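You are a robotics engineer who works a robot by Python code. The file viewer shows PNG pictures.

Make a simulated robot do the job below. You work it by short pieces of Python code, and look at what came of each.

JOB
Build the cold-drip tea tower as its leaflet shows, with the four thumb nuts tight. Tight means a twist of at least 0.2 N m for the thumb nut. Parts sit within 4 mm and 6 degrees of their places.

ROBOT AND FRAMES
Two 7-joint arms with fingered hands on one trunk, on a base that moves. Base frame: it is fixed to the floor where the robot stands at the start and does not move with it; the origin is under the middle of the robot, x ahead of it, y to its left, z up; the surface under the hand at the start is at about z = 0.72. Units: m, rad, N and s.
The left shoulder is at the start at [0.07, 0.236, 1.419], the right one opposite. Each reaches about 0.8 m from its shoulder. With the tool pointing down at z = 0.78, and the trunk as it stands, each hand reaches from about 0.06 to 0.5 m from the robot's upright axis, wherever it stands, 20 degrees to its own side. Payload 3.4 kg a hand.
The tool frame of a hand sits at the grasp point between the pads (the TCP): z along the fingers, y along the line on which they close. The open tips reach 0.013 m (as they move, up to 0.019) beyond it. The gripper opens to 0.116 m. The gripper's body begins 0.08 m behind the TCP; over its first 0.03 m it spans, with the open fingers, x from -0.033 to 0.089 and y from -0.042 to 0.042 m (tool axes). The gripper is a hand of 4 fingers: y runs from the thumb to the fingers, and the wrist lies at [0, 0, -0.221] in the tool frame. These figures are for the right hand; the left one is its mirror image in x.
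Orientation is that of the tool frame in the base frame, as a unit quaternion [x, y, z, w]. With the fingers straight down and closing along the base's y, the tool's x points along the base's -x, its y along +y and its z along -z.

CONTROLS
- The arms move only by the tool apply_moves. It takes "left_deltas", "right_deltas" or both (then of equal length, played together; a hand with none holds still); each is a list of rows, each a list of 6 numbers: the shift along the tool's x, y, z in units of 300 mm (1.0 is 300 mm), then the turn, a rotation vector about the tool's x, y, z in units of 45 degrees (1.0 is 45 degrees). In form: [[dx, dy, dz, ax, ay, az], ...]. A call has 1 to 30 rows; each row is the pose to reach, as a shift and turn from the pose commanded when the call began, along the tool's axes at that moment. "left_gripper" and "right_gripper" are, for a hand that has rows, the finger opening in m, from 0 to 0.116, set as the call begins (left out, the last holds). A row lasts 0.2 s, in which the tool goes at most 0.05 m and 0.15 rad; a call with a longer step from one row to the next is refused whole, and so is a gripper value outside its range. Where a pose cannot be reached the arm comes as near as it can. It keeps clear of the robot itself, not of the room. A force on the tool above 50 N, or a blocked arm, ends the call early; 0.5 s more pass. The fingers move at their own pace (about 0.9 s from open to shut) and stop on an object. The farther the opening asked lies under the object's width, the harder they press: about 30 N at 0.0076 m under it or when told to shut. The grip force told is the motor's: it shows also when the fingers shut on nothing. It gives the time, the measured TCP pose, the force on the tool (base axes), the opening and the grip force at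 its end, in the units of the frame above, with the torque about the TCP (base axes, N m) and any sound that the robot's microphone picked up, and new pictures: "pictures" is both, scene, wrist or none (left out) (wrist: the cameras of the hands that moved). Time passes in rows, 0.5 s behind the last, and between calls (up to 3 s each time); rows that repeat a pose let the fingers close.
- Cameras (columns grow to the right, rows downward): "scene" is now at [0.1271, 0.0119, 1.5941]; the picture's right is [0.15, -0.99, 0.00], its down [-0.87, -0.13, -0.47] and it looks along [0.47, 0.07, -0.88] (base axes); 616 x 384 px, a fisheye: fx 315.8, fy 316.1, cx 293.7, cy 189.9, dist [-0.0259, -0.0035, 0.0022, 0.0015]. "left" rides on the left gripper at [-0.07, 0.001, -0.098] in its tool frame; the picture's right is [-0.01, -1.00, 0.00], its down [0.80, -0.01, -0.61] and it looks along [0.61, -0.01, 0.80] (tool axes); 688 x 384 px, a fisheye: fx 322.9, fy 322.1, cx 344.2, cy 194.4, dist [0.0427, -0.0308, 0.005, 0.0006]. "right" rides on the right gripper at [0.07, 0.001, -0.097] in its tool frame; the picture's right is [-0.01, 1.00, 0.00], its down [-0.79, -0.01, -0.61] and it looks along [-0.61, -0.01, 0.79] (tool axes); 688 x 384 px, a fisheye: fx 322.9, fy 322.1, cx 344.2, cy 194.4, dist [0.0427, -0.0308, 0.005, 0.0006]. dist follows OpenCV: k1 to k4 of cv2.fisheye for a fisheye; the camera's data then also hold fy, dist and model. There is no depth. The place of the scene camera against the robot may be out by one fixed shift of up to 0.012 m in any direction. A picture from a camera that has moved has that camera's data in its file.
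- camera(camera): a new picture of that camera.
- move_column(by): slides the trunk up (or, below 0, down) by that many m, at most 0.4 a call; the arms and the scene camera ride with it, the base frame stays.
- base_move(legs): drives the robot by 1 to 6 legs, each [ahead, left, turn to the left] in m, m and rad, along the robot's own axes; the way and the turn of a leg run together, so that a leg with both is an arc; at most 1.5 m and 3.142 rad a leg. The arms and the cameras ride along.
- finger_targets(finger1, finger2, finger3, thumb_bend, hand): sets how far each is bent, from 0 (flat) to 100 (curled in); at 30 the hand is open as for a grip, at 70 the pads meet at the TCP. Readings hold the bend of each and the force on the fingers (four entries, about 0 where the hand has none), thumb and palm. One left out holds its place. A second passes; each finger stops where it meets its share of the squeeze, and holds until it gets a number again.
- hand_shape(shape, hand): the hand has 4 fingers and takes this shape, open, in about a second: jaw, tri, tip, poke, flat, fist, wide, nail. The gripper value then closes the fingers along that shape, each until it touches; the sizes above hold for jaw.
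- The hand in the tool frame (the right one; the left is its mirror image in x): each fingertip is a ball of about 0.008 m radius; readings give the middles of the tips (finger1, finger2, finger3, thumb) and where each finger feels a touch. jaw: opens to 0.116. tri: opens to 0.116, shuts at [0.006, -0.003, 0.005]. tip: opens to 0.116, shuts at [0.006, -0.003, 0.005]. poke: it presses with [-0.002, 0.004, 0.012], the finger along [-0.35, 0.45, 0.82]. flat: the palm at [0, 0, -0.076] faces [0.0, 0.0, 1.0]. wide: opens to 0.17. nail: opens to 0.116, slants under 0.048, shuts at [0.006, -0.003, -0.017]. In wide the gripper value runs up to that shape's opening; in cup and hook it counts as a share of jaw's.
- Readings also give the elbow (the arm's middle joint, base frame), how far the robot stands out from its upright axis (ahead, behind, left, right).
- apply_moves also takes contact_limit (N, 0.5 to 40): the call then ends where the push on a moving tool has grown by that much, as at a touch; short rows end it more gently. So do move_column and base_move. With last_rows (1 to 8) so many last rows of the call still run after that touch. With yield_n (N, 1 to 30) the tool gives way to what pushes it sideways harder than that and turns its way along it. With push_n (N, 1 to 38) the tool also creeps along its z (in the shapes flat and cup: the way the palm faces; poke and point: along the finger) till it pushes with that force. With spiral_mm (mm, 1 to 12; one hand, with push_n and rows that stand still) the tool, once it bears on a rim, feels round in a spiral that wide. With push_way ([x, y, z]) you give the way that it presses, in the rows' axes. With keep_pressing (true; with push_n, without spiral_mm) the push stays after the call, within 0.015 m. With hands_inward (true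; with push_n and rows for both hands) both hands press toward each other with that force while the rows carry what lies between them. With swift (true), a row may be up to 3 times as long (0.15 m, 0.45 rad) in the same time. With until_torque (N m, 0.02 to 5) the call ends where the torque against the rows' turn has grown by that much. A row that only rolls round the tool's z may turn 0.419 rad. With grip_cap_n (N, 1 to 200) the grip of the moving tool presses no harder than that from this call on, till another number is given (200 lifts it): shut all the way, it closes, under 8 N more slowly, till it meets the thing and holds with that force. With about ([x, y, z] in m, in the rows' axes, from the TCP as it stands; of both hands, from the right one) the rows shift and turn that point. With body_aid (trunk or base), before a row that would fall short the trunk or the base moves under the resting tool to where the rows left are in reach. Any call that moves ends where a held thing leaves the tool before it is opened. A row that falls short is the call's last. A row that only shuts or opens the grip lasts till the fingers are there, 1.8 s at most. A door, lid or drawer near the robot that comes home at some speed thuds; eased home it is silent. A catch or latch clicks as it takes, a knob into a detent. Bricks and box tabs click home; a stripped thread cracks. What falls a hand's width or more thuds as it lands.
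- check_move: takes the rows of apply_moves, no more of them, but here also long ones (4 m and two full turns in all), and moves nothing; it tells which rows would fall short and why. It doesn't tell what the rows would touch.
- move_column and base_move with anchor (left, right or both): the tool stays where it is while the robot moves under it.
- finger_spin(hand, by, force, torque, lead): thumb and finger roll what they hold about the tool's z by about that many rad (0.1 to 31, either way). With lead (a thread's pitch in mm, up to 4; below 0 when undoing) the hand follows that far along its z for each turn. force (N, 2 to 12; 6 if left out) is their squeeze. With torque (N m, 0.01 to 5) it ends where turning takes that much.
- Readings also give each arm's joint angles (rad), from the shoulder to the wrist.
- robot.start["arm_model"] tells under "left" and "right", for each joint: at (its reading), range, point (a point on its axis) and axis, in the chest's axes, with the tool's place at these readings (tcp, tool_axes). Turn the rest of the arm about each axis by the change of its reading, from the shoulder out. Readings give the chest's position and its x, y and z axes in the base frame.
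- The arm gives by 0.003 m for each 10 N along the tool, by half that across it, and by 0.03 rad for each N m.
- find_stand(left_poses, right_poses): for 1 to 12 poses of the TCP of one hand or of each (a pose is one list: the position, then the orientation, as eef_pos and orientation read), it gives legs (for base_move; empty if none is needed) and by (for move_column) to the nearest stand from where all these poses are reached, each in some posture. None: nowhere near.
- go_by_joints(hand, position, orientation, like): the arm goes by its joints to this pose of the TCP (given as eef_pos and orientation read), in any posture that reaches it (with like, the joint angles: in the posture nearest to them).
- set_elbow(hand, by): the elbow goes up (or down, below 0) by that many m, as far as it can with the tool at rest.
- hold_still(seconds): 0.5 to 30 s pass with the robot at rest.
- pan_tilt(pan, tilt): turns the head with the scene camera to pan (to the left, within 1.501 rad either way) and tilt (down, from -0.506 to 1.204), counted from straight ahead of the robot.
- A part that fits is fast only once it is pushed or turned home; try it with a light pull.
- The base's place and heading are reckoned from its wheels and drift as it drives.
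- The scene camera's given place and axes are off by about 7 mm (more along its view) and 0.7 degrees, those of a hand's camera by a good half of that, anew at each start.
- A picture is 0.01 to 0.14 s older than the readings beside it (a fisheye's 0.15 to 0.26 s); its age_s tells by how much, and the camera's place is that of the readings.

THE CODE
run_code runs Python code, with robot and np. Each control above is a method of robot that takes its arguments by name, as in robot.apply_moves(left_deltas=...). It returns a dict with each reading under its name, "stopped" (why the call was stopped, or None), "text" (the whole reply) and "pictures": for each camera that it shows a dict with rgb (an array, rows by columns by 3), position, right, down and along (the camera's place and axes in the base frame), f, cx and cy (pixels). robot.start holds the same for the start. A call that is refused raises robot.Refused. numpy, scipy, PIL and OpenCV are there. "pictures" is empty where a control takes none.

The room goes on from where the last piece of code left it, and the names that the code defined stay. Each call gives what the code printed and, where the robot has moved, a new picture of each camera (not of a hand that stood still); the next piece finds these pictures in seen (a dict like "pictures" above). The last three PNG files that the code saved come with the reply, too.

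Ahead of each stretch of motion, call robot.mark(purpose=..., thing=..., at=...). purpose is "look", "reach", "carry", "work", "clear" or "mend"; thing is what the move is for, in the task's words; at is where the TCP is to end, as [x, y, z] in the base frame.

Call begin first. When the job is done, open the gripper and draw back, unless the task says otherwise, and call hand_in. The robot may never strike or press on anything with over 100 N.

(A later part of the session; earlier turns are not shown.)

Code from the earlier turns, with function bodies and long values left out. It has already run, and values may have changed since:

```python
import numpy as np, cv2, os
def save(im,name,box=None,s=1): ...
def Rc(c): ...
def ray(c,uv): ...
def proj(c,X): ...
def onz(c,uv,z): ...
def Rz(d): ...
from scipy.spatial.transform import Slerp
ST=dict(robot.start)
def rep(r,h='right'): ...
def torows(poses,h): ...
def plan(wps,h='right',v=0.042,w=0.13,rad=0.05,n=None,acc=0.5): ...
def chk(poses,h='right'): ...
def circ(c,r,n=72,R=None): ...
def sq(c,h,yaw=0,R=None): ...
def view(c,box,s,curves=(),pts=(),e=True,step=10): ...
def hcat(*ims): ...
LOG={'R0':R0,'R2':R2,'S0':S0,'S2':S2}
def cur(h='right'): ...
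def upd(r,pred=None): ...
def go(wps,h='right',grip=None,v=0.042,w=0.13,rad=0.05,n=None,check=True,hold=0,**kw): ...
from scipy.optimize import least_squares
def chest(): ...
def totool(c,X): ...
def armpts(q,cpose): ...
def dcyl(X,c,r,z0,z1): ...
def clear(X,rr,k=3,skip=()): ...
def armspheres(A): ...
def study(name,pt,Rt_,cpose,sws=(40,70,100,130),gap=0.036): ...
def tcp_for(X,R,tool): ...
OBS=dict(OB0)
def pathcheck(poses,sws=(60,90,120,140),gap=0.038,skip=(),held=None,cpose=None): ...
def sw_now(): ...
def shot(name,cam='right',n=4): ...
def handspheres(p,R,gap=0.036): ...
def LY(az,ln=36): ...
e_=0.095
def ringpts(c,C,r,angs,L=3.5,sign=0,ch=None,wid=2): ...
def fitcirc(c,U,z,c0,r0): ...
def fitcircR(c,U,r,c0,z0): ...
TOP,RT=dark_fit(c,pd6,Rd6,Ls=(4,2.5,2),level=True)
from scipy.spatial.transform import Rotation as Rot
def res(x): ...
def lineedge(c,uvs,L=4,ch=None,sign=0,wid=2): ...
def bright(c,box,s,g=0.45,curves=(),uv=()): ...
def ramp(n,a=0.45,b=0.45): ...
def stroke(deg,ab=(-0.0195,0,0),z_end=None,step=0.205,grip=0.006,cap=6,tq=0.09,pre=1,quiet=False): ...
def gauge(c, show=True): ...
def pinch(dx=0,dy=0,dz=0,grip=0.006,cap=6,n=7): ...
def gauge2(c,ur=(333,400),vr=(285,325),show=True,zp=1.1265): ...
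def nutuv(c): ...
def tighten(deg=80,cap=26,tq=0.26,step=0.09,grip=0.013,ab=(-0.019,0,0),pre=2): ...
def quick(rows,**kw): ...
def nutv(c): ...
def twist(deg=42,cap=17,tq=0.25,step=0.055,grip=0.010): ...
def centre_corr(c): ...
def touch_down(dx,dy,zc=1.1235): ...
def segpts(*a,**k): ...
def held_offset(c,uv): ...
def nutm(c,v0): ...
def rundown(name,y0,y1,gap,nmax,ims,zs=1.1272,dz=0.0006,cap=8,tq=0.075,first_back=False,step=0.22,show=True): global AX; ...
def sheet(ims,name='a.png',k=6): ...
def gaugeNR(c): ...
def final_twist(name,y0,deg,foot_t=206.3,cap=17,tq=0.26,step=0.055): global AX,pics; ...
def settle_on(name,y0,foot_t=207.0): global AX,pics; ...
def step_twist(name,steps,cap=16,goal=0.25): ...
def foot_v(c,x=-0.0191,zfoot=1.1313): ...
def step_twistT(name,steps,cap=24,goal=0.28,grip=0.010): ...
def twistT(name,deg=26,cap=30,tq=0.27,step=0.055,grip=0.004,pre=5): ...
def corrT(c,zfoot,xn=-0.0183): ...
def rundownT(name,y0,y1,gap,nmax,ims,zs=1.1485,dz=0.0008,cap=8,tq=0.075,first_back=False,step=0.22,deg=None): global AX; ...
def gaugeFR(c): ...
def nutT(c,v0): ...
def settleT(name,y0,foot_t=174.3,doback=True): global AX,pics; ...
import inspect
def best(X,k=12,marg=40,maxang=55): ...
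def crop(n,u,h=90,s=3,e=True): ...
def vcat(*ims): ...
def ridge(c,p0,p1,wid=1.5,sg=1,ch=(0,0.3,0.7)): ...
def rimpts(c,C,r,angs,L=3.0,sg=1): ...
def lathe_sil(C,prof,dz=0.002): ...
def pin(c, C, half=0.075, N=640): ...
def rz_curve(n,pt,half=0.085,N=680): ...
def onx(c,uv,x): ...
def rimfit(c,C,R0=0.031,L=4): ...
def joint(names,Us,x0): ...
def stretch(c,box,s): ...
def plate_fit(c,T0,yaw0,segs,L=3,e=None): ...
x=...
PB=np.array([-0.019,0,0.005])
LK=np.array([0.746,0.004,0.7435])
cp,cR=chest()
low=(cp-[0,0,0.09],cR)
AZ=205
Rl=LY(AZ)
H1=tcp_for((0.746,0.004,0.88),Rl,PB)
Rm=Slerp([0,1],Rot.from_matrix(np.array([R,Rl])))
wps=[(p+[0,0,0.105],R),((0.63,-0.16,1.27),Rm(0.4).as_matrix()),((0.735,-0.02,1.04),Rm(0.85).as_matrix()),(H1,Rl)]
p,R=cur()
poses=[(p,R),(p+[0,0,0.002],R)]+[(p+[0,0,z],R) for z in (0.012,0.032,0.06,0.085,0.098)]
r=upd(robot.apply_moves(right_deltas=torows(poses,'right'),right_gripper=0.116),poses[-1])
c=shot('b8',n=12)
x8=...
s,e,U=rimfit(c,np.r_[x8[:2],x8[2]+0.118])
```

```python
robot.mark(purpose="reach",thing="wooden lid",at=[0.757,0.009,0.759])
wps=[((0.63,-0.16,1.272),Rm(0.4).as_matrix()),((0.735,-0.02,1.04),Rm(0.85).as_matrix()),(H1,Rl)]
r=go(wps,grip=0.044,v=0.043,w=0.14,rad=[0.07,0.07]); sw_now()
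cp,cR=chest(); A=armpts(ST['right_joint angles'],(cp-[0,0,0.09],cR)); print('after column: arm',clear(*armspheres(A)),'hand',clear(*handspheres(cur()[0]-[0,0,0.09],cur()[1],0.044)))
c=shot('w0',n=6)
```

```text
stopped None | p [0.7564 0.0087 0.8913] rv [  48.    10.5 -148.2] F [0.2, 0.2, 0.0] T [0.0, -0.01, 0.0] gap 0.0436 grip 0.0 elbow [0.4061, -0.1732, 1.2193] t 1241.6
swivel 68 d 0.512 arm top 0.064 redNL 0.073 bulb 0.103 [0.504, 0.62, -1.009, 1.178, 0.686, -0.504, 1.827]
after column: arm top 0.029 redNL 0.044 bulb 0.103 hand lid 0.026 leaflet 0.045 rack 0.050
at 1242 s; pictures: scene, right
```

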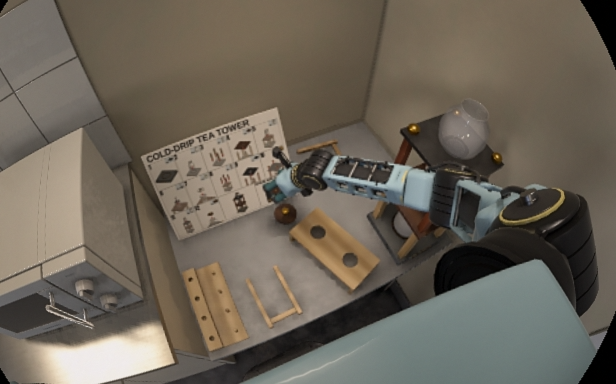

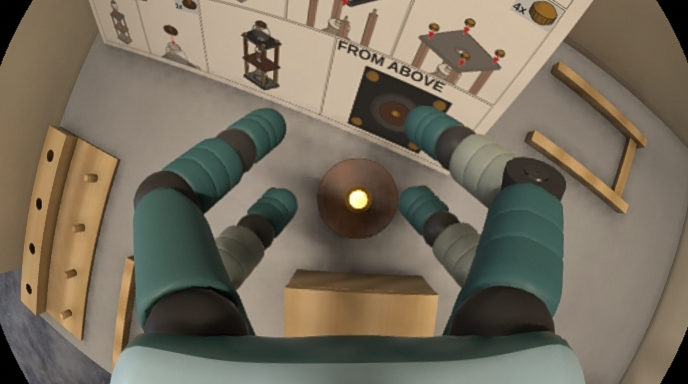

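```python
def lidfit(c,g,z=0.7335,L=(7,3),angs=np.arange(0,360,10),ch=(-0.3,0.3,1),sg=1,R0=0.0345):
    C=np.r_[g[:2],z]
    for LL in L:
        U=ringpts(c,C,R0,angs,LL,sign=sg,ch=ch); s,e=fitcirc(c,U,z,C[:2],R0); C=np.r_[s[:2],z]
    return s,e,U
c=LOG['w0']; g=onz(c,[(357,198)],0.7335)[0]
s,e,U=lidfit(c,g); print(s,e,c['position'],onz(c,[(358,199)],0.753))
save(bright(c,(290,140,430,260),7,g=0.8,uv=U),'a.png')
for n in ('R44','R45','R46','R47'):
    cc=LOG[n]; save_=None
    print(n,cc['tcp'],cc['position'])
# knob position in the tool frame at the earlier grip
for n,uv in (('R44',(170+(692-459)/1.3,40+227/1.3)),('R45',(170+(1150-918)/1.3,40+236/1.3)),('R47',(170+(691-459)/1.3,40+(633-394)/1.3))):
    cc=LOG[n]; zz=0.750+(cc['tcp'][2]-0.7585); print(n,np.round(uv,1),totool(cc,onz(cc,[uv],zz)-[0,0,0.0065]))
```

```text
[ 0.7506 -0.0045  0.0353] 8.984160527670745e-05 [0.7558 0.0091 1.0107] [[ 0.7506 -0.0044  0.753 ]]
R44 [ 0.9421 -0.3968  0.7582] [ 0.9405 -0.3965  0.878 ]
R45 [ 0.9421 -0.3971  0.7885] [ 0.94   -0.3981  0.9083]
R46 [0.7515 0.0176 0.7699] [0.7523 0.0169 0.8886]
R47 [0.7455 0.017  0.7589] [0.7462 0.016  0.8787]
R44 [349.2 214.6] [[-0.019   0.0015  0.0047]]
R45 [348.5 221.5] [[-0.0209  0.0023  0.0033]]
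R47 [348.5 223.8] [[-0.0218  0.0015  0.0027]]
at 1242 s; pictures: a.png
```

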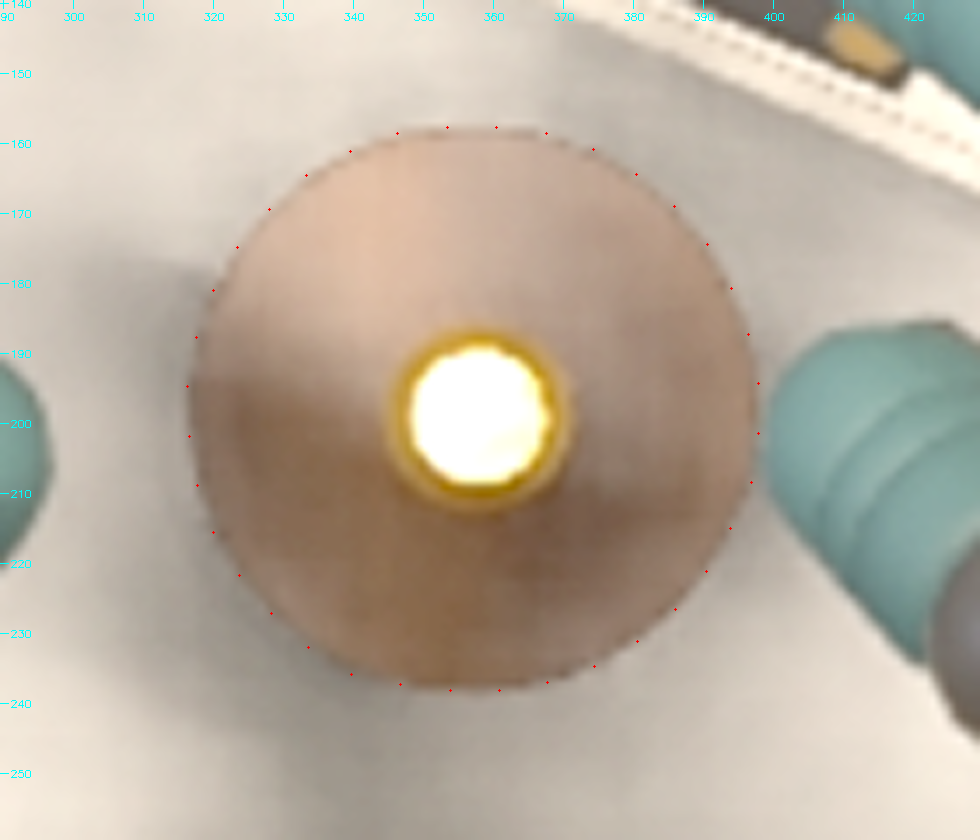

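```python
c=LOG['w0']; vec=ray(c,[(347.5,207)])[0]*0.139
dxy=s[:2]-(c['position']+vec)[:2]; print(dxy)
p,R=cur(); tgt=p+np.r_[dxy,-0.033]
r=go([(tgt,R)],v=0.02); sw_now()
cp,cR=chest(); A=armpts(ST['right_joint angles'],(cp-[0,0,0.083],cR)); print('after column: arm',clear(*armspheres(A)),'hand',clear(*handspheres(cur()[0]-[0,0,0.083],cur()[1],0.044)))
assert float(clear(*armspheres(A)).split()[1])>0.04
r=upd(robot.move_column(by=-0.083)); rep(r); sw_now(); print(ST['chest position'])
c=shot('w1',n=6)
s,e,U=lidfit(c,s,angs=np.r_[np.arange(-10,61,7),np.arange(170,241,7)],L=(9,4),R0=0.0353); print(s,e,c['position'])
save(bright(c,(250,110,450,310),5,g=0.8,uv=U),'a.png')
```

```text
[ 0.0026 -0.009 ]
stopped None | p [ 0.7595 -0.001   0.8595] rv [  48.1   10.4 -148.2] F [0.3, 0.0, -0.9] T [0.0, 0.0, 0.0] gap 0.0436 grip 0.1 elbow [0.409, -0.1532, 1.2152] t 1243.8
swivel 70 d 0.536 arm top 0.070 redNL 0.081 bulb 0.113 [0.529, 0.548, -1.047, 0.983, 0.799, -0.394, 1.695]
after column: arm top 0.043 redNL 0.057 bulb 0.114 hand lid -0.000 leaflet 0.030 rack 0.035
stopped None | p [ 0.7599 -0.0012  0.7786] rv [  48.1   10.3 -148.2] F [0.2, 0.0, -1.0] T [0.0, 0.0, -0.01] gap 0.0436 grip 0.0 elbow [0.4121, -0.1549, 1.1332] t 1245.5
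swivel 71 d 0.536 arm top 0.042 redNL 0.057 bulb 0.113 [0.543, 0.553, -1.077, 0.981, 0.803, -0.384, 1.716]
[0.1705, 0.1829, 1.3378]
[ 0.7499 -0.0031  0.0354] 6.136912553068516e-05 [ 0.7585 -0.0016  0.8989]
at 1246 s; pictures: scene, right, left, a.png
```

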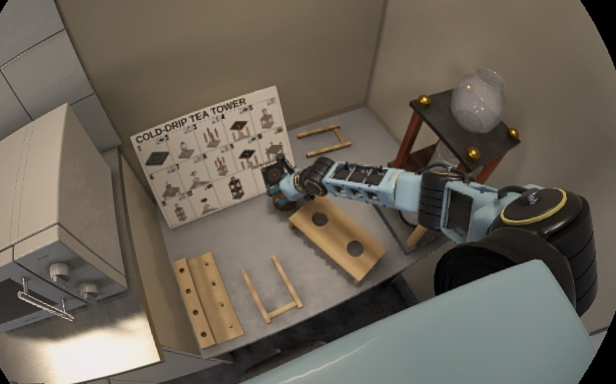

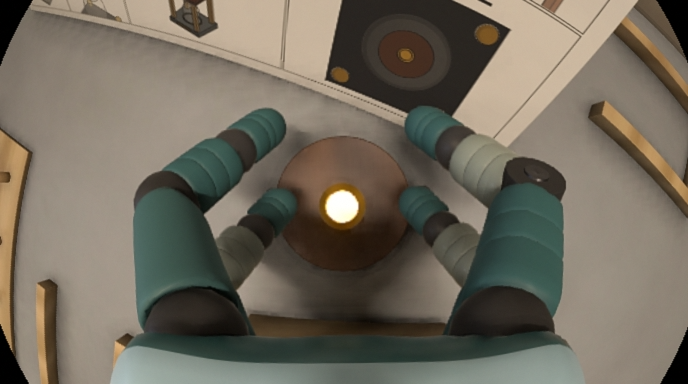

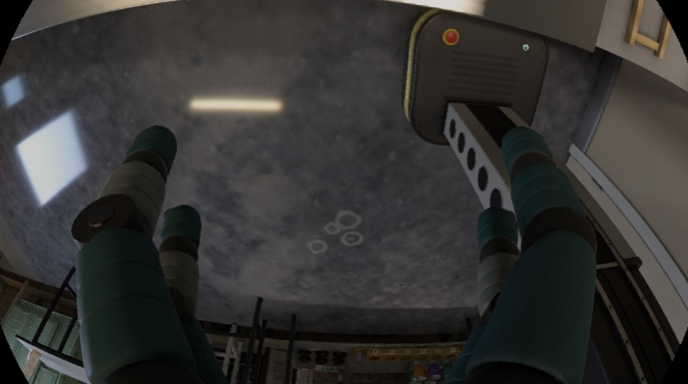

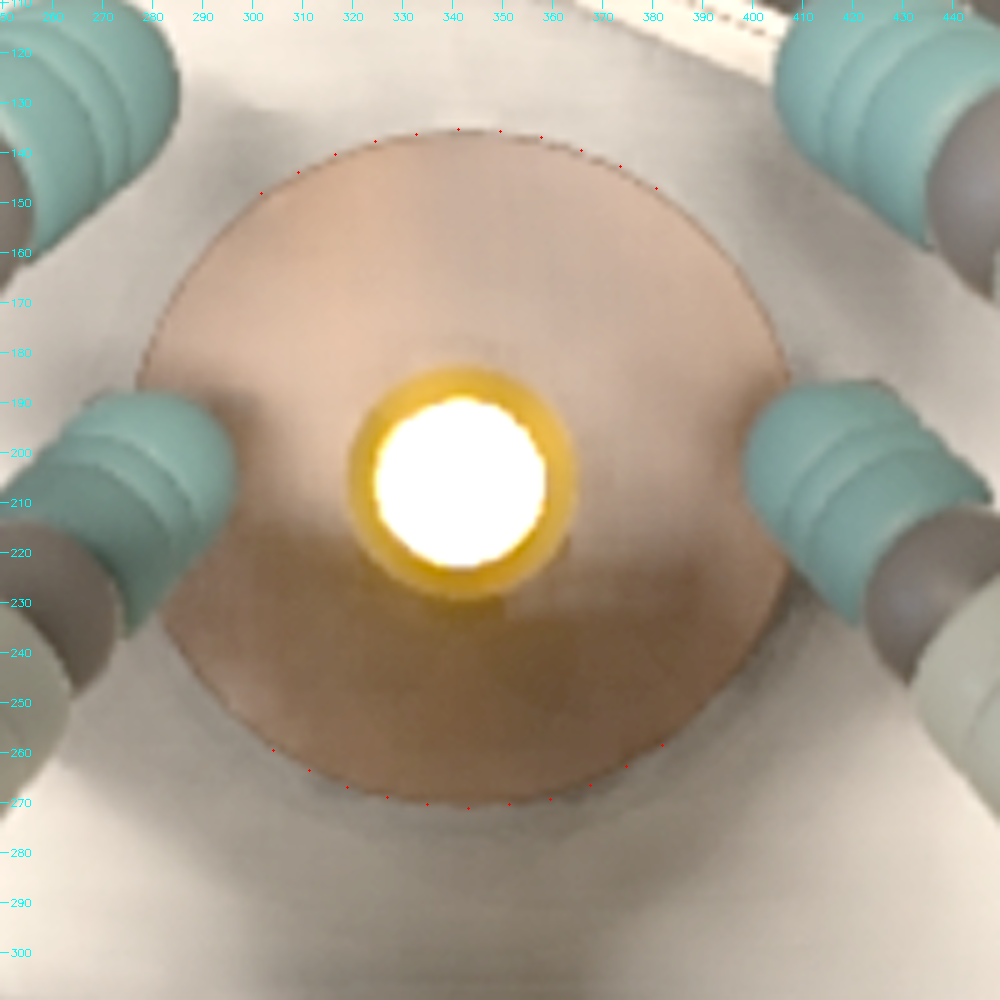

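```python
c=LOG['w1']; vec=ray(c,[(347.3,206.5)])[0]*0.139
dxy=s[:2]-(c['position']+vec)[:2]; print(dxy)
p,R=cur(); r=go([(p+np.r_[dxy,-0.0142],R)],v=0.008,grip=0.034); sw_now(); print(ST['right_finger forces'],ST['right_fingertips'])
c=shot('w2',n=6)
s2,e,U=lidfit(c,s,angs=np.r_[np.arange(5,46,5),np.arange(170,241,7)],L=(6,4),R0=0.0353); print(s2,e,c['position'],fitcircR(c,U,0.0353,s2[:2],0.7335))
print(proj(c,np.r_[s2[:2],c['position'][2]-0.139]))
save(bright(c,(250,110,450,310),5,g=0.8,uv=U),'a.png')
```

```text
[-0.0011  0.0022]
stopped None | p [0.7585 0.0009 0.7642] rv [  48.2   10.4 -148.2] F [0.6, 0.4, -0.1] T [0.0, -0.01, -0.02] gap 0.0326 grip 0.1 elbow [0.4149, -0.1441, 1.1294] t 1246.7
swivel 71 d 0.545 arm top 0.053 redNL 0.066 bulb 0.121 [0.55, 0.508, -1.094, 0.895, 0.848, -0.34, 1.663]
[0.0, 0.1, 0.1, 0.1, 0.0, 0.0] [[0.0187, 0.0243, 0.005], [-0.0189, 0.0232, 0.0048], [-0.019, -0.0252, 0.0043], [0.0188, -0.0237, 0.0049]]
[ 0.7504 -0.0036  0.0351] 7.025956435022934e-05 [0.7571 0.0004 0.8845] (array([ 0.7504, -0.0036,  0.7325]), np.float64(7.107898658470849e-05))
[[348.7804 205.5917]]
at 1247 s; pictures: scene, right, a.png
```

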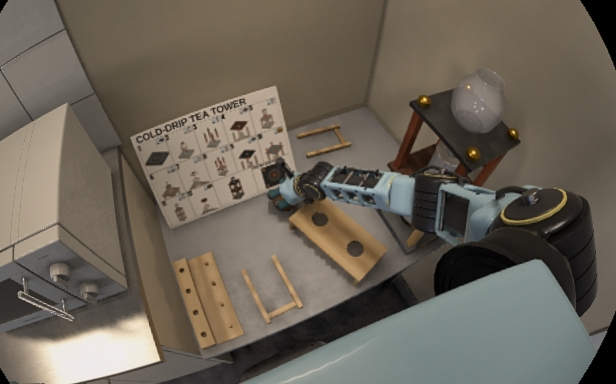

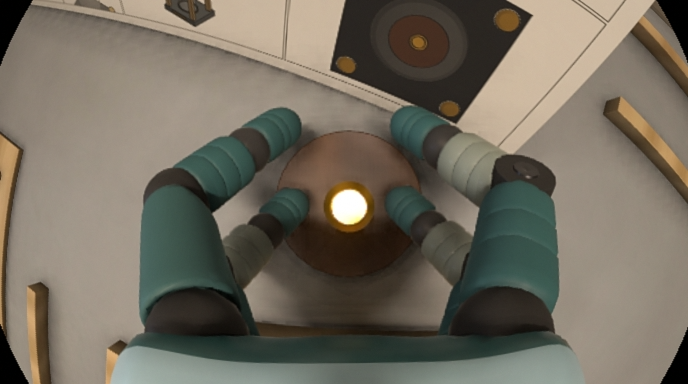

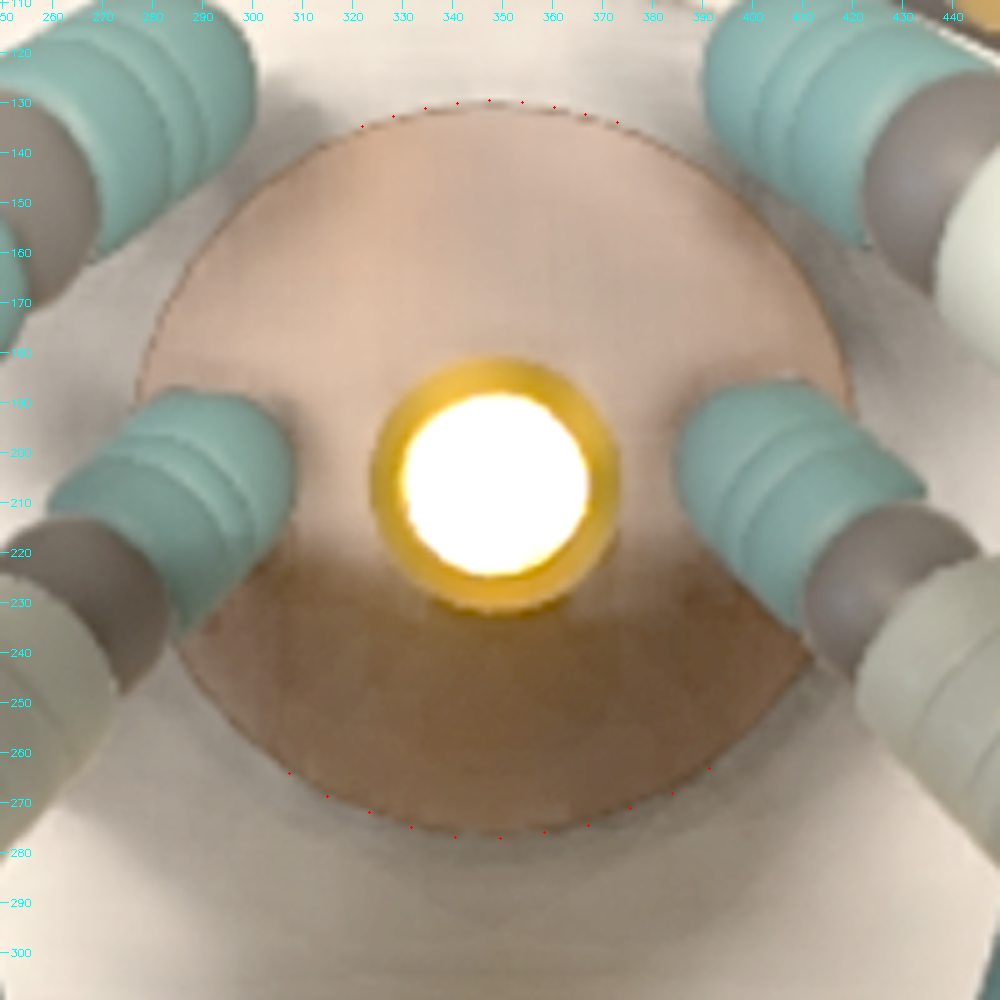

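```python
p,R=cur(); d=R.T@np.array([0,0,-0.0015])+np.array([-0.0004,0.0005,0])
r=pinch(d[0],d[1],d[2],grip=0.008,cap=7,n=5); print(r.get('right_touch'),ST['right_fingertips'])
c=shot('w3',n=6)
s3,e,U=lidfit(c,s2,angs=np.r_[np.arange(170,241,7)],L=(6,4),R0=0.0353); print(s3,e)
save(bright(c,(250,110,450,310),5,g=0.8,uv=U),'a.png')
```

```text
pinch p [ 0.7582 -0.0007  0.7611] ff [0.0, 6.2, 6.2, 0.1, 0.0, 0.1] F [0.11, -0.28, -0.21] off 0.0006 dz -0.0002 y 0.0163 t 1247.8
[None, [-0.0179, 0.0096, 0.0036], [-0.0189, -0.0095, 0.0044], None] [[0.019, 0.0055, 0.0007], [-0.0192, 0.0162, 0.0044], [-0.0189, -0.0164, 0.004], [0.019, -0.0099, 0.0023]]
[ 0.7484 -0.005   0.0343] 0.00011731055507885335
at 1248 s; pictures: scene, right, a.png
```

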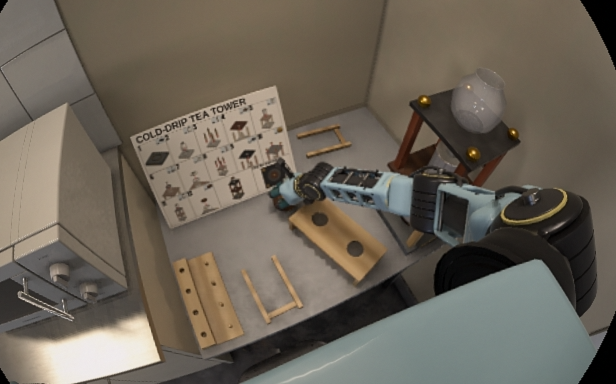

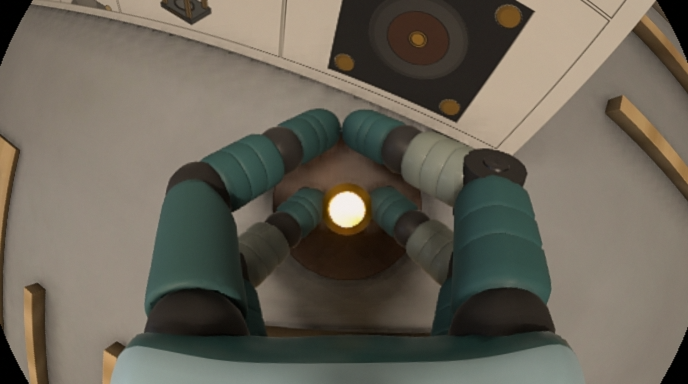

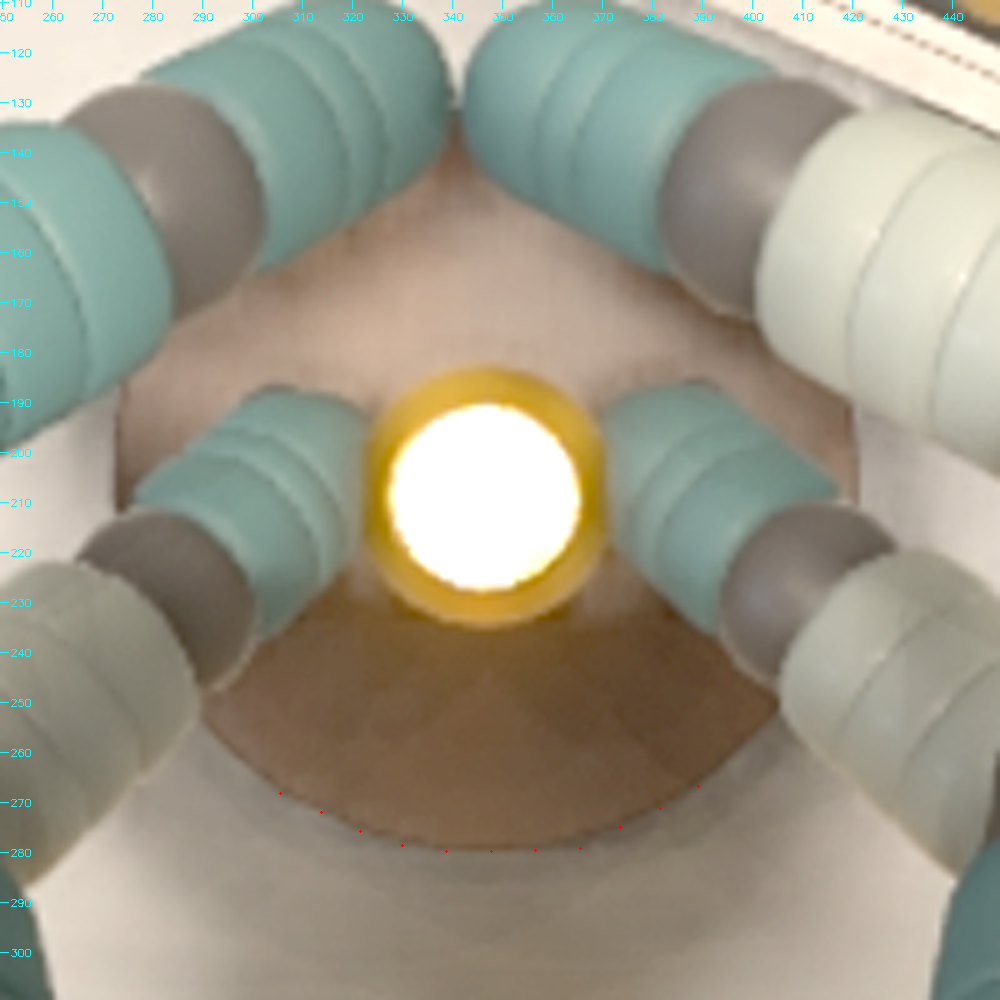

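```python
robot.mark(purpose="carry",thing="wooden lid",at=[0.549,-0.338,1.278])
cw=LOG['w3']
r=upd(robot.move_column(by=0.085)); rep(r); sw_now(); print(ST['chest position'],ST['right_finger forces'],r.get('right_touch'))
c=shot('w4',n=8)
# lid in the camera frame, from its edge
def lid_in_hand(c,depth0=0.1495):
    C=c['position']+ray(c,[(346.5,205)])[0]*depth0
    A0=np.degrees(np.arctan2(*(np.array(c['down'])[[1,0]])))
    angs=np.r_[A0+np.arange(-42,43,6),A0+np.array([88,91,94,97]),A0-np.array([88,91,94,97])]
    for LL in (6,3):
        U=ringpts(c,C,0.0353,angs,LL,sign=0,wid=1); s,e=fitcircR(c,U,0.0353,C[:2],C[2]); C=s
    return C,e,U
for n in ('w3','w4'):
    C,e,U=lid_in_hand(LOG[n]); print(n,C,e,totool(LOG[n],C),(C-LOG[n]['position']))
save(hcat(bright(cw,(250,110,450,310),3.4,g=0.8),bright(c,(250,110,450,310),3.4,g=0.8,uv=U)),'a.png')
LT=totool(c,C)[0]
p,R=cur(); R2=Rz(186-AZ)@R
H2=tcp_for((0.5397,-0.3387,1.2445+0.014+0.028),R2,LT); print(H2)
Rm2=Slerp([0,1],Rot.from_matrix(np.array([R,R2])))
wps=[((0.745,-0.02,1.06),Rm2(0.25).as_matrix()),((0.675,-0.15,1.325),Rm2(0.65).as_matrix()),(H2+[0,0,0.018],R2),(H2,R2)]
poses=plan(wps,v=0.038,w=0.14,rad=[0.08,0.08,0.015])
HL=(np.array([LT+R.T@np.array([0.022*np.cos(t),0.022*np.sin(t),-0.002]) for t in np.arange(0,6.28,0.5)]),np.full(13,0.014))
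pathcheck(poses,sws=(50,70,90,110),gap=0.017,held=HL,skip=('lid',))
```

```text
stopped None | p [ 0.7584 -0.0001  0.8471] rv [  48.2   10.3 -148.2] F [0.0, 0.6, -0.7] T [0.01, 0.01, 0.01] gap 0.0159 grip 7.3 elbow [0.415, -0.1443, 1.2121] t 1250.1
swivel 72 d 0.546 arm top 0.077 redNL 0.088 bulb 0.121 [0.553, 0.506, -1.1, 0.885, 0.859, -0.335, 1.655]
[0.1709, 0.1829, 1.4194] [0.0, 6.2, 6.2, 0.0, 0.1, 0.0] [None, [-0.0187, 0.0104, 0.0043], [-0.0191, -0.0099, 0.0042], None]
w3 [ 0.7491 -0.0059  0.7312] 7.105757571724408e-05 [[-0.0261  0.0007  0.0181]] [-0.0083 -0.005  -0.1499]
w4 [ 0.7506 -0.0049  0.8179] 0.00012672411729650057 [[-0.0245  0.0009  0.0183]] [-0.0078 -0.0048 -0.1503]
[ 0.5486 -0.3367  1.3157]
hand: bulb 0.044 leaflet 0.079 wall 0.082 rack 0.088
held: bulb 0.023 rack 0.058 leaflet 0.063 wall 0.105
 arm 50 top 0.060 redNL 0.073 bulb 0.091
 arm 70 top 0.059 redNL 0.065 bulb 0.072
 arm 90 bulb 0.066 top 0.072 redNL 0.078
 arm 110 bulb 0.079 top 0.088 wall 0.094
 d 0.321..0.536 22 rows every row is in reach
at 1253 s; pictures: scene, right, left, a.png
```

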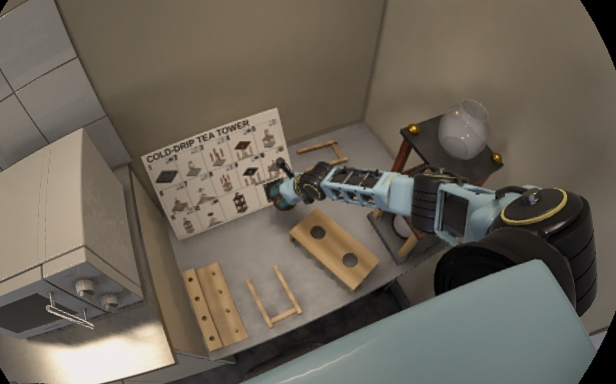

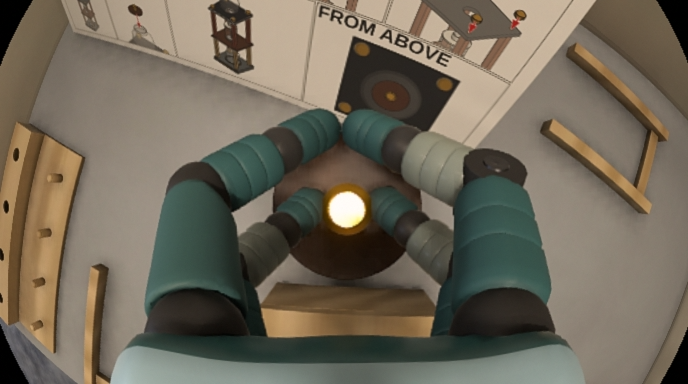

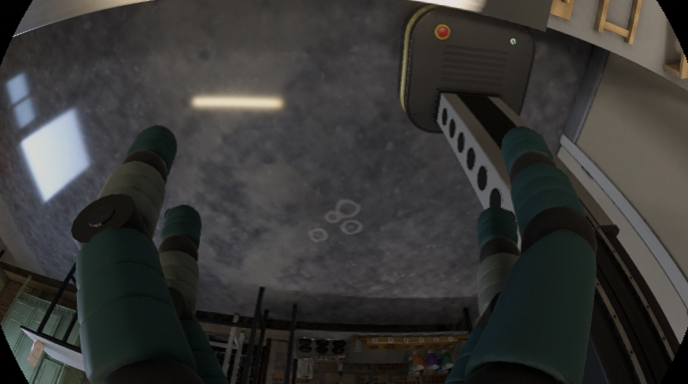

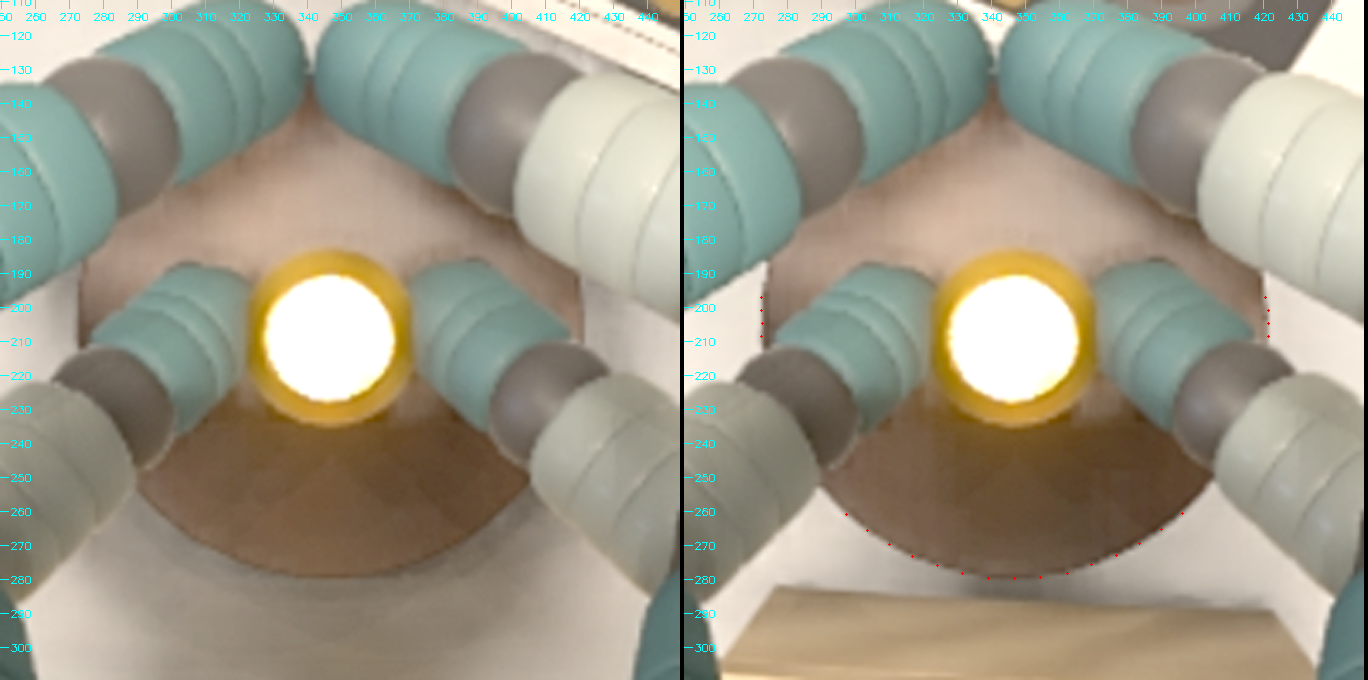

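```python
r=go(wps,v=0.038,w=0.14,rad=[0.08,0.08,0.015]); sw_now(); print(ST['right_finger forces'],r.get('right_touch'),r.get('sound'))
c=shot('w5',n=12); cs=shot('w5s','scene',10)
u=proj(cs,(0.54,-0.338,1.25))[0]
save(hcat(view(cs,(u[0]-55,u[1]-55,u[0]+55,u[1]+55),6),bright(c,(200,70,490,340),2.45,g=0.7,curves=[sq(TOP,e_,R=Rz(1.6))])),'a.png')
```

```text
stopped None | p [ 0.5488 -0.3369  1.3157] rv [  53.8    2.6 -165.8] F [0.4, 0.3, -0.8] T [0.02, 0.02, -0.01] gap 0.0159 grip 6.9 elbow [0.1256, -0.2725, 1.5064] t 1260.1
swivel 103 d 0.351 arm wall 0.091 bulb 0.221 redNR 0.324 [1.14, 2.368, -1.176, 2.044, 2.087, -0.909, 1.211]
[0.0, 5.9, 6.0, 0.0, 0.1, 0.1] [None, [-0.0176, 0.0104, 0.0045], [-0.0181, -0.0102, 0.0037], None] None
at 1262 s; pictures: scene, right, a.png
```

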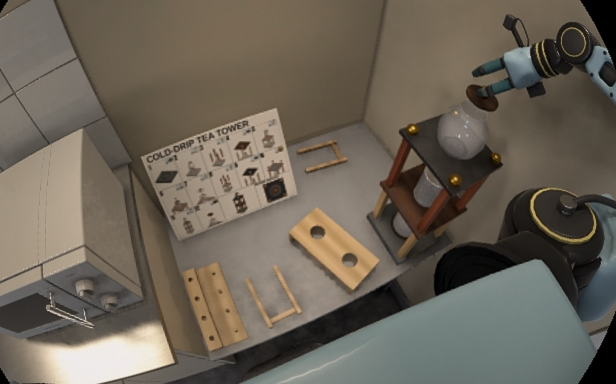

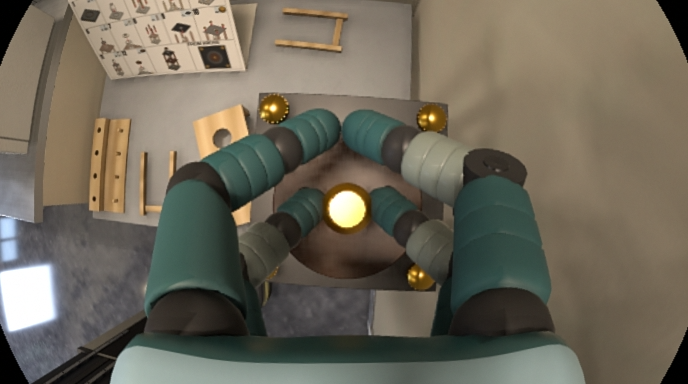

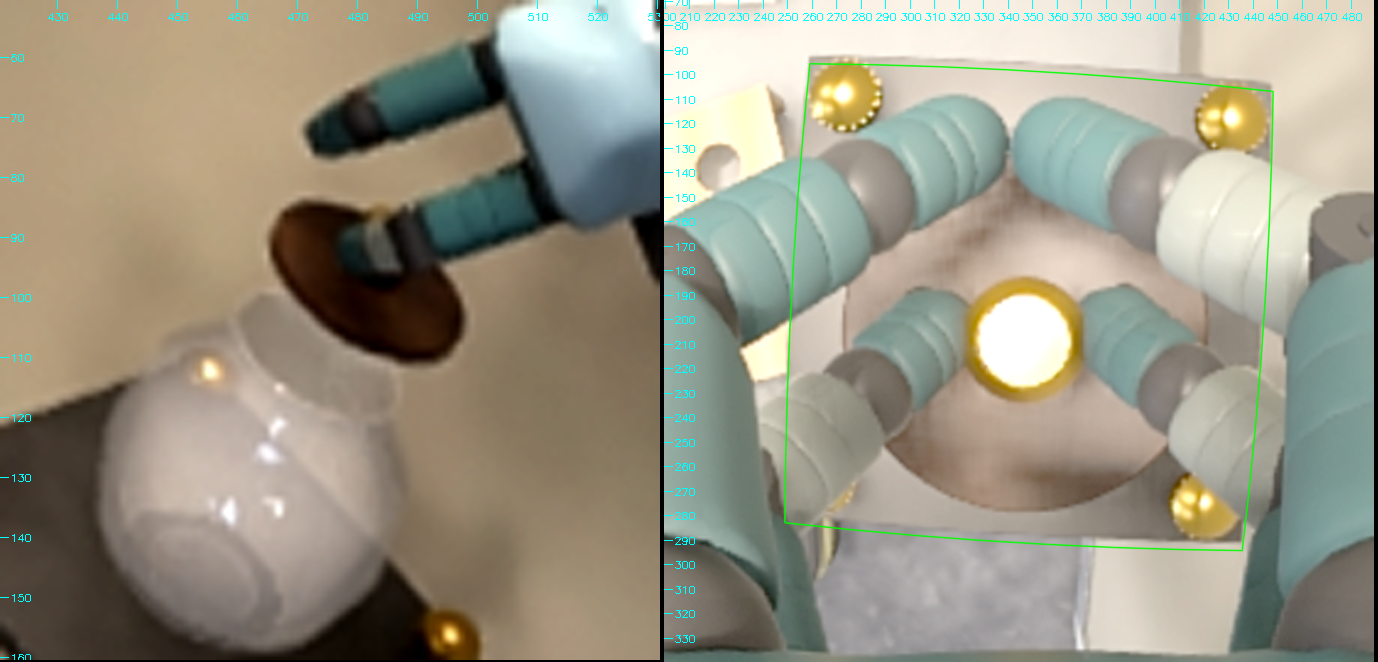

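```python
c=LOG['w5']
segsL=[((1,0),np.linspace(-0.055,0.055,14),0),((-1,0),np.linspace(-0.055,0.06,14),0),((0,1),np.r_[np.linspace(0.062,0.088,5),np.linspace(-0.028,-0.018,3)],0),((0,-1),np.r_[np.linspace(0.072,0.09,4),np.linspace(-0.02,-0.008,3)],0)]
xw,e,UE=plate_fit(c,TOP+[0.003,0,0],1.6,segsL,L=2.5); print('plate',xw,np.degrees(xw[3]),e)
def lid_pose(c):
    C,e,U=lid_in_hand(c)
    K=c['position']+ray(c,[(346.5,208.5)])[0]*0.133
    A0=np.degrees(np.arctan2(*(np.array(c['down'])[[1,0]])))
    angs=np.r_[A0+np.arange(-50,51,10),A0+180+np.arange(-50,51,10)]
    for LL in (4,2.5):
        UK=ringpts(c,K,0.0103,angs,LL,sign=0,ch=(0.5,0.5,-1),wid=1); sk,ek=fitcirc(c,UK,C[2]+0.0165,K[:2],0.0103); K=np.r_[sk[:2],C[2]+0.0165]
    Rc_=Rc(c); print('  disc(cam)',((C-c['position'])@Rc_).round(4),'e %.5f'%e,'knob-disc',(K-C)[:2].round(4),'knob(cam)',((K-c['position'])@Rc_).round(4),'R %.4f'%sk[2])
    return C,K,np.vstack([U,UK])
for n in ('w3','w4','w5'): C,K,U=lid_pose(LOG[n])
print('lid',C,'offset to plate centre',xw[:2]-C[:2],'height over rim',C[2]-0.014-(xw[2]+0.118))
save(bright(c,(235,80,465,310),4.4,g=0.7,curves=[sq(xw[:3],e_,R=Rz(np.degrees(xw[3])))],uv=np.vstack([U,UE])),'a.png')
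```

```text
plate [ 0.5429 -0.3388  1.1258  0.027 ] 1.5449399941290947 0.00029866999066775757
  disc(cam) [0.0013 0.0058 0.1501] e 0.00007 knob-disc [0.0001 0.0003] knob(cam) [0.001  0.0059 0.1336] R 0.0107
  disc(cam) [0.0012 0.0055 0.1505] e 0.00013 knob-disc [-0.0001  0.0002] knob(cam) [0.001  0.0059 0.134 ] R 0.0107
  disc(cam) [0.001  0.0054 0.1512] e 0.00010 knob-disc [ 0.0003 -0.0008] knob(cam) [0.0017 0.0055 0.1347] R 0.0103
lid [ 0.5391 -0.339   1.2839] offset to plate centre [0.0038 0.0002] height over rim 0.026053558458230652
at 1262 s; pictures: a.png
```

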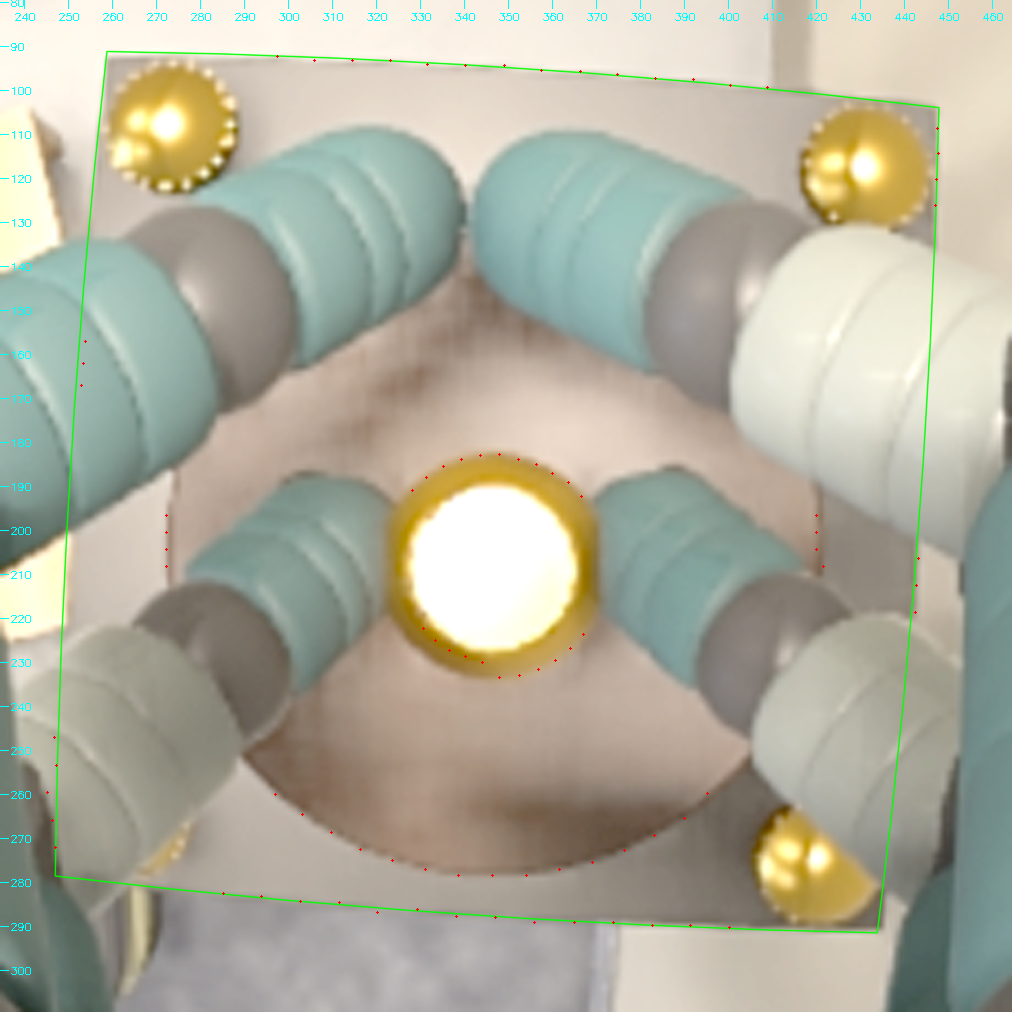

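```python
def scene_lid(cs,zl,zr=1.2445,show=True,C0=None,Cr0=None):
    d=np.array([0.54,-0.338])-cs['position'][:2]; az=np.degrees(np.arctan2(d[1],d[0])); lat=np.array([-np.sin(np.radians(az)),np.cos(np.radians(az))]); fw=d/np.linalg.norm(d)
    Cl=onz(cs,[C0],zl)[0]; Cr=onz(cs,[Cr0],zr)[0]
    al=np.r_[az+np.arange(50,131,10),az-np.arange(50,131,10)]
    for LL in (3,2):
        Ul=ringpts(cs,Cl,0.0353,al,LL,sign=1,wid=1); s=least_squares(lambda p:np.linalg.norm(onz(cs,Ul,zl)[:,:2]-p[:2],axis=1)-p[2],[*Cl[:2],0.0353],loss='soft_l1',f_scale=0.0005).x; Cl=np.r_[s[:2],zl]; rl=s[2]
    ar=np.r_[az+np.arange(70,181,10),az-np.arange(70,171,10)]
    for LL in (2.5,1.5):
        Ur=rimpts(cs,Cr,0.0318,ar,LL); s=least_squares(lambda p:np.linalg.norm(onz(cs,Ur,zr)[:,:2]-p[:2],axis=1)-p[2],[*Cr[:2],0.0318],loss='soft_l1',f_scale=0.0005).x; Cr=np.r_[s[:2],zr]; rr=s[2]
    print('lid',Cl,rl,'rim',Cr,rr,'lateral (rim-lid) %.4f'%((Cr-Cl)[:2]@lat),'along %.4f'%((Cr-Cl)[:2]@fw),'lat dir',lat.round(2))
    return Ul,Ur,Cl,Cr
cs=LOG['w5s']
Ul,Ur,Cl,Cr=scene_lid(cs,1.2839-0.002,1.2438,C0=(481.5,97.5),Cr0=(473.5,110))
save(bright(cs,(440,75,510,135),14,g=0.9,uv=np.vstack([Ul,Ur]),curves=[circ(Cl,0.0353),circ(Cr,0.0318)]),'a.png')
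# camera tilt check: far features on the table from this picture against an earlier one
c=LOG['w5']; save(hcat(bright(c,(180,0,380,170),3.3,g=0.9),bright(LOG['b4b'],(420,0,688,200),2.6,g=0.9)),'b.png')
```

```text
lid [ 0.5344 -0.3323  1.2819] 0.0361793660923757 rim [ 0.5391 -0.3331  1.2438] 0.031143060928819938 lateral (rim-lid) 0.0038 along 0.0028 lat dir [0.89 0.45]
at 1262 s; pictures: a.png, b.png
```

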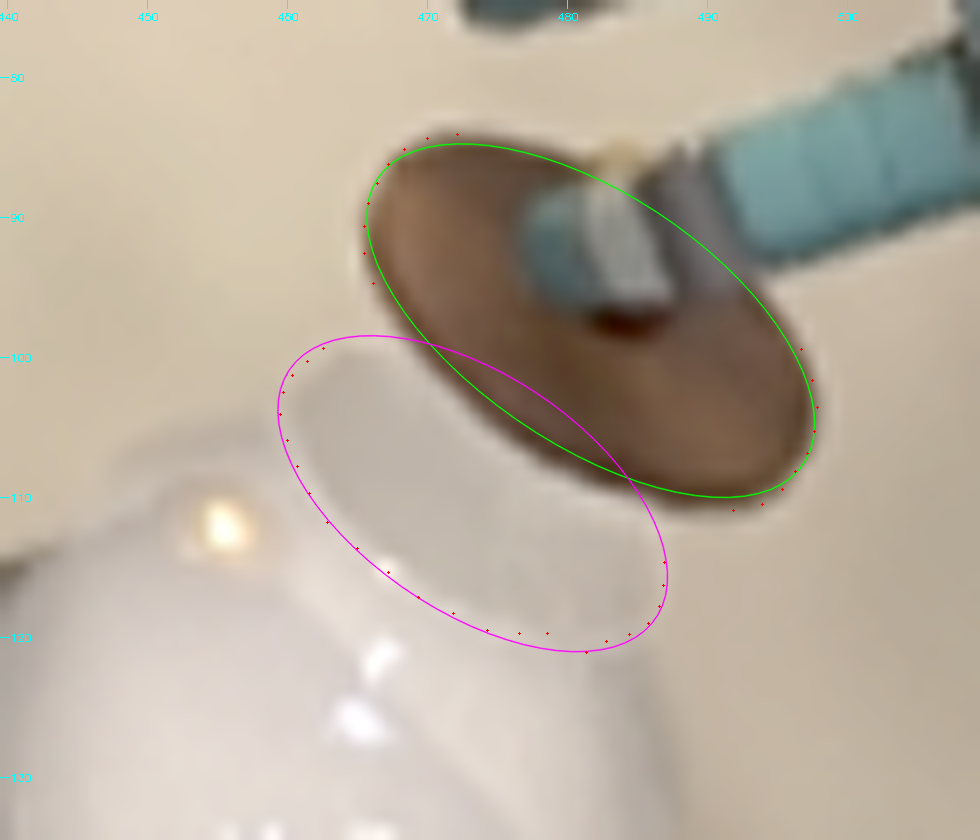

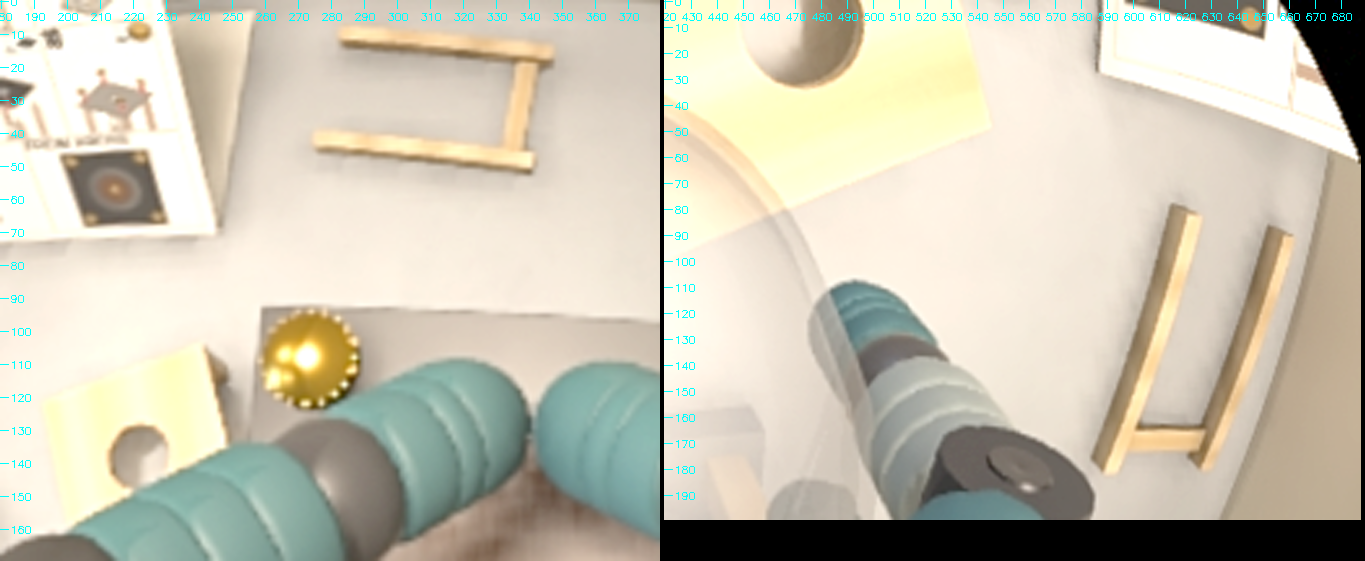

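```python
p,R=cur(); d=np.array([0.0035,0.0003,0])
r=go([(p+d+[0,0,-0.012],R),(p+d+[0,0,-0.0215],R)],v=0.008,rad=0.004)
c=shot('w6',n=16); cs=shot('w6s','scene',12)
segsL=[((1,0),np.linspace(-0.055,0.055,14),0),((-1,0),np.linspace(-0.055,0.06,14),0),((0,1),np.r_[-np.linspace(0.062,0.088,5),np.linspace(0.01,0.02,3)],0),((0,-1),np.r_[np.linspace(0.072,0.09,4),np.linspace(-0.02,-0.008,3)],0)]
xw,e,UE=plate_fit(c,xw[:3],np.degrees(xw[3]),segsL,L=2.5); print('plate',xw,np.degrees(xw[3]),e)
C,K,U=lid_pose(c); print('lid',C,'offset to plate centre',xw[:2]-C[:2],'height over rim',C[2]-0.014-(xw[2]+0.118))
save(bright(c,(230,75,470,315),4.2,g=0.7,curves=[sq(xw[:3],e_,R=Rz(np.degrees(xw[3])))],uv=np.vstack([U,UE])),'a.png')
save(hcat(stretch(c,(265,185,430,300),5.5),bright(cs,(445,85,505,135),8,g=0.9)),'b.png')
```

```text
stopped None | p [ 0.5526 -0.3368  1.294 ] rv [  53.8    2.7 -165.8] F [0.5, 0.4, -0.8] T [0.01, -0.05, -0.01] gap 0.0159 grip 7.0 elbow [0.1288, -0.2754, 1.5081] t 1265.4
plate [ 0.5431 -0.3384  1.1275  0.0304] 1.7406289021116155 0.0002333508372172749
  disc(cam) [0.0012 0.0049 0.1499] e 0.00005 knob-disc [-0.0005 -0.0002] knob(cam) [0.0012 0.0058 0.1334] R 0.0105
lid [ 0.5431 -0.3375  1.2645] offset to plate centre [ 0.     -0.0009] height over rim 0.005012656443887931
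at 1268 s; pictures: scene, right, a.png, b.png
```

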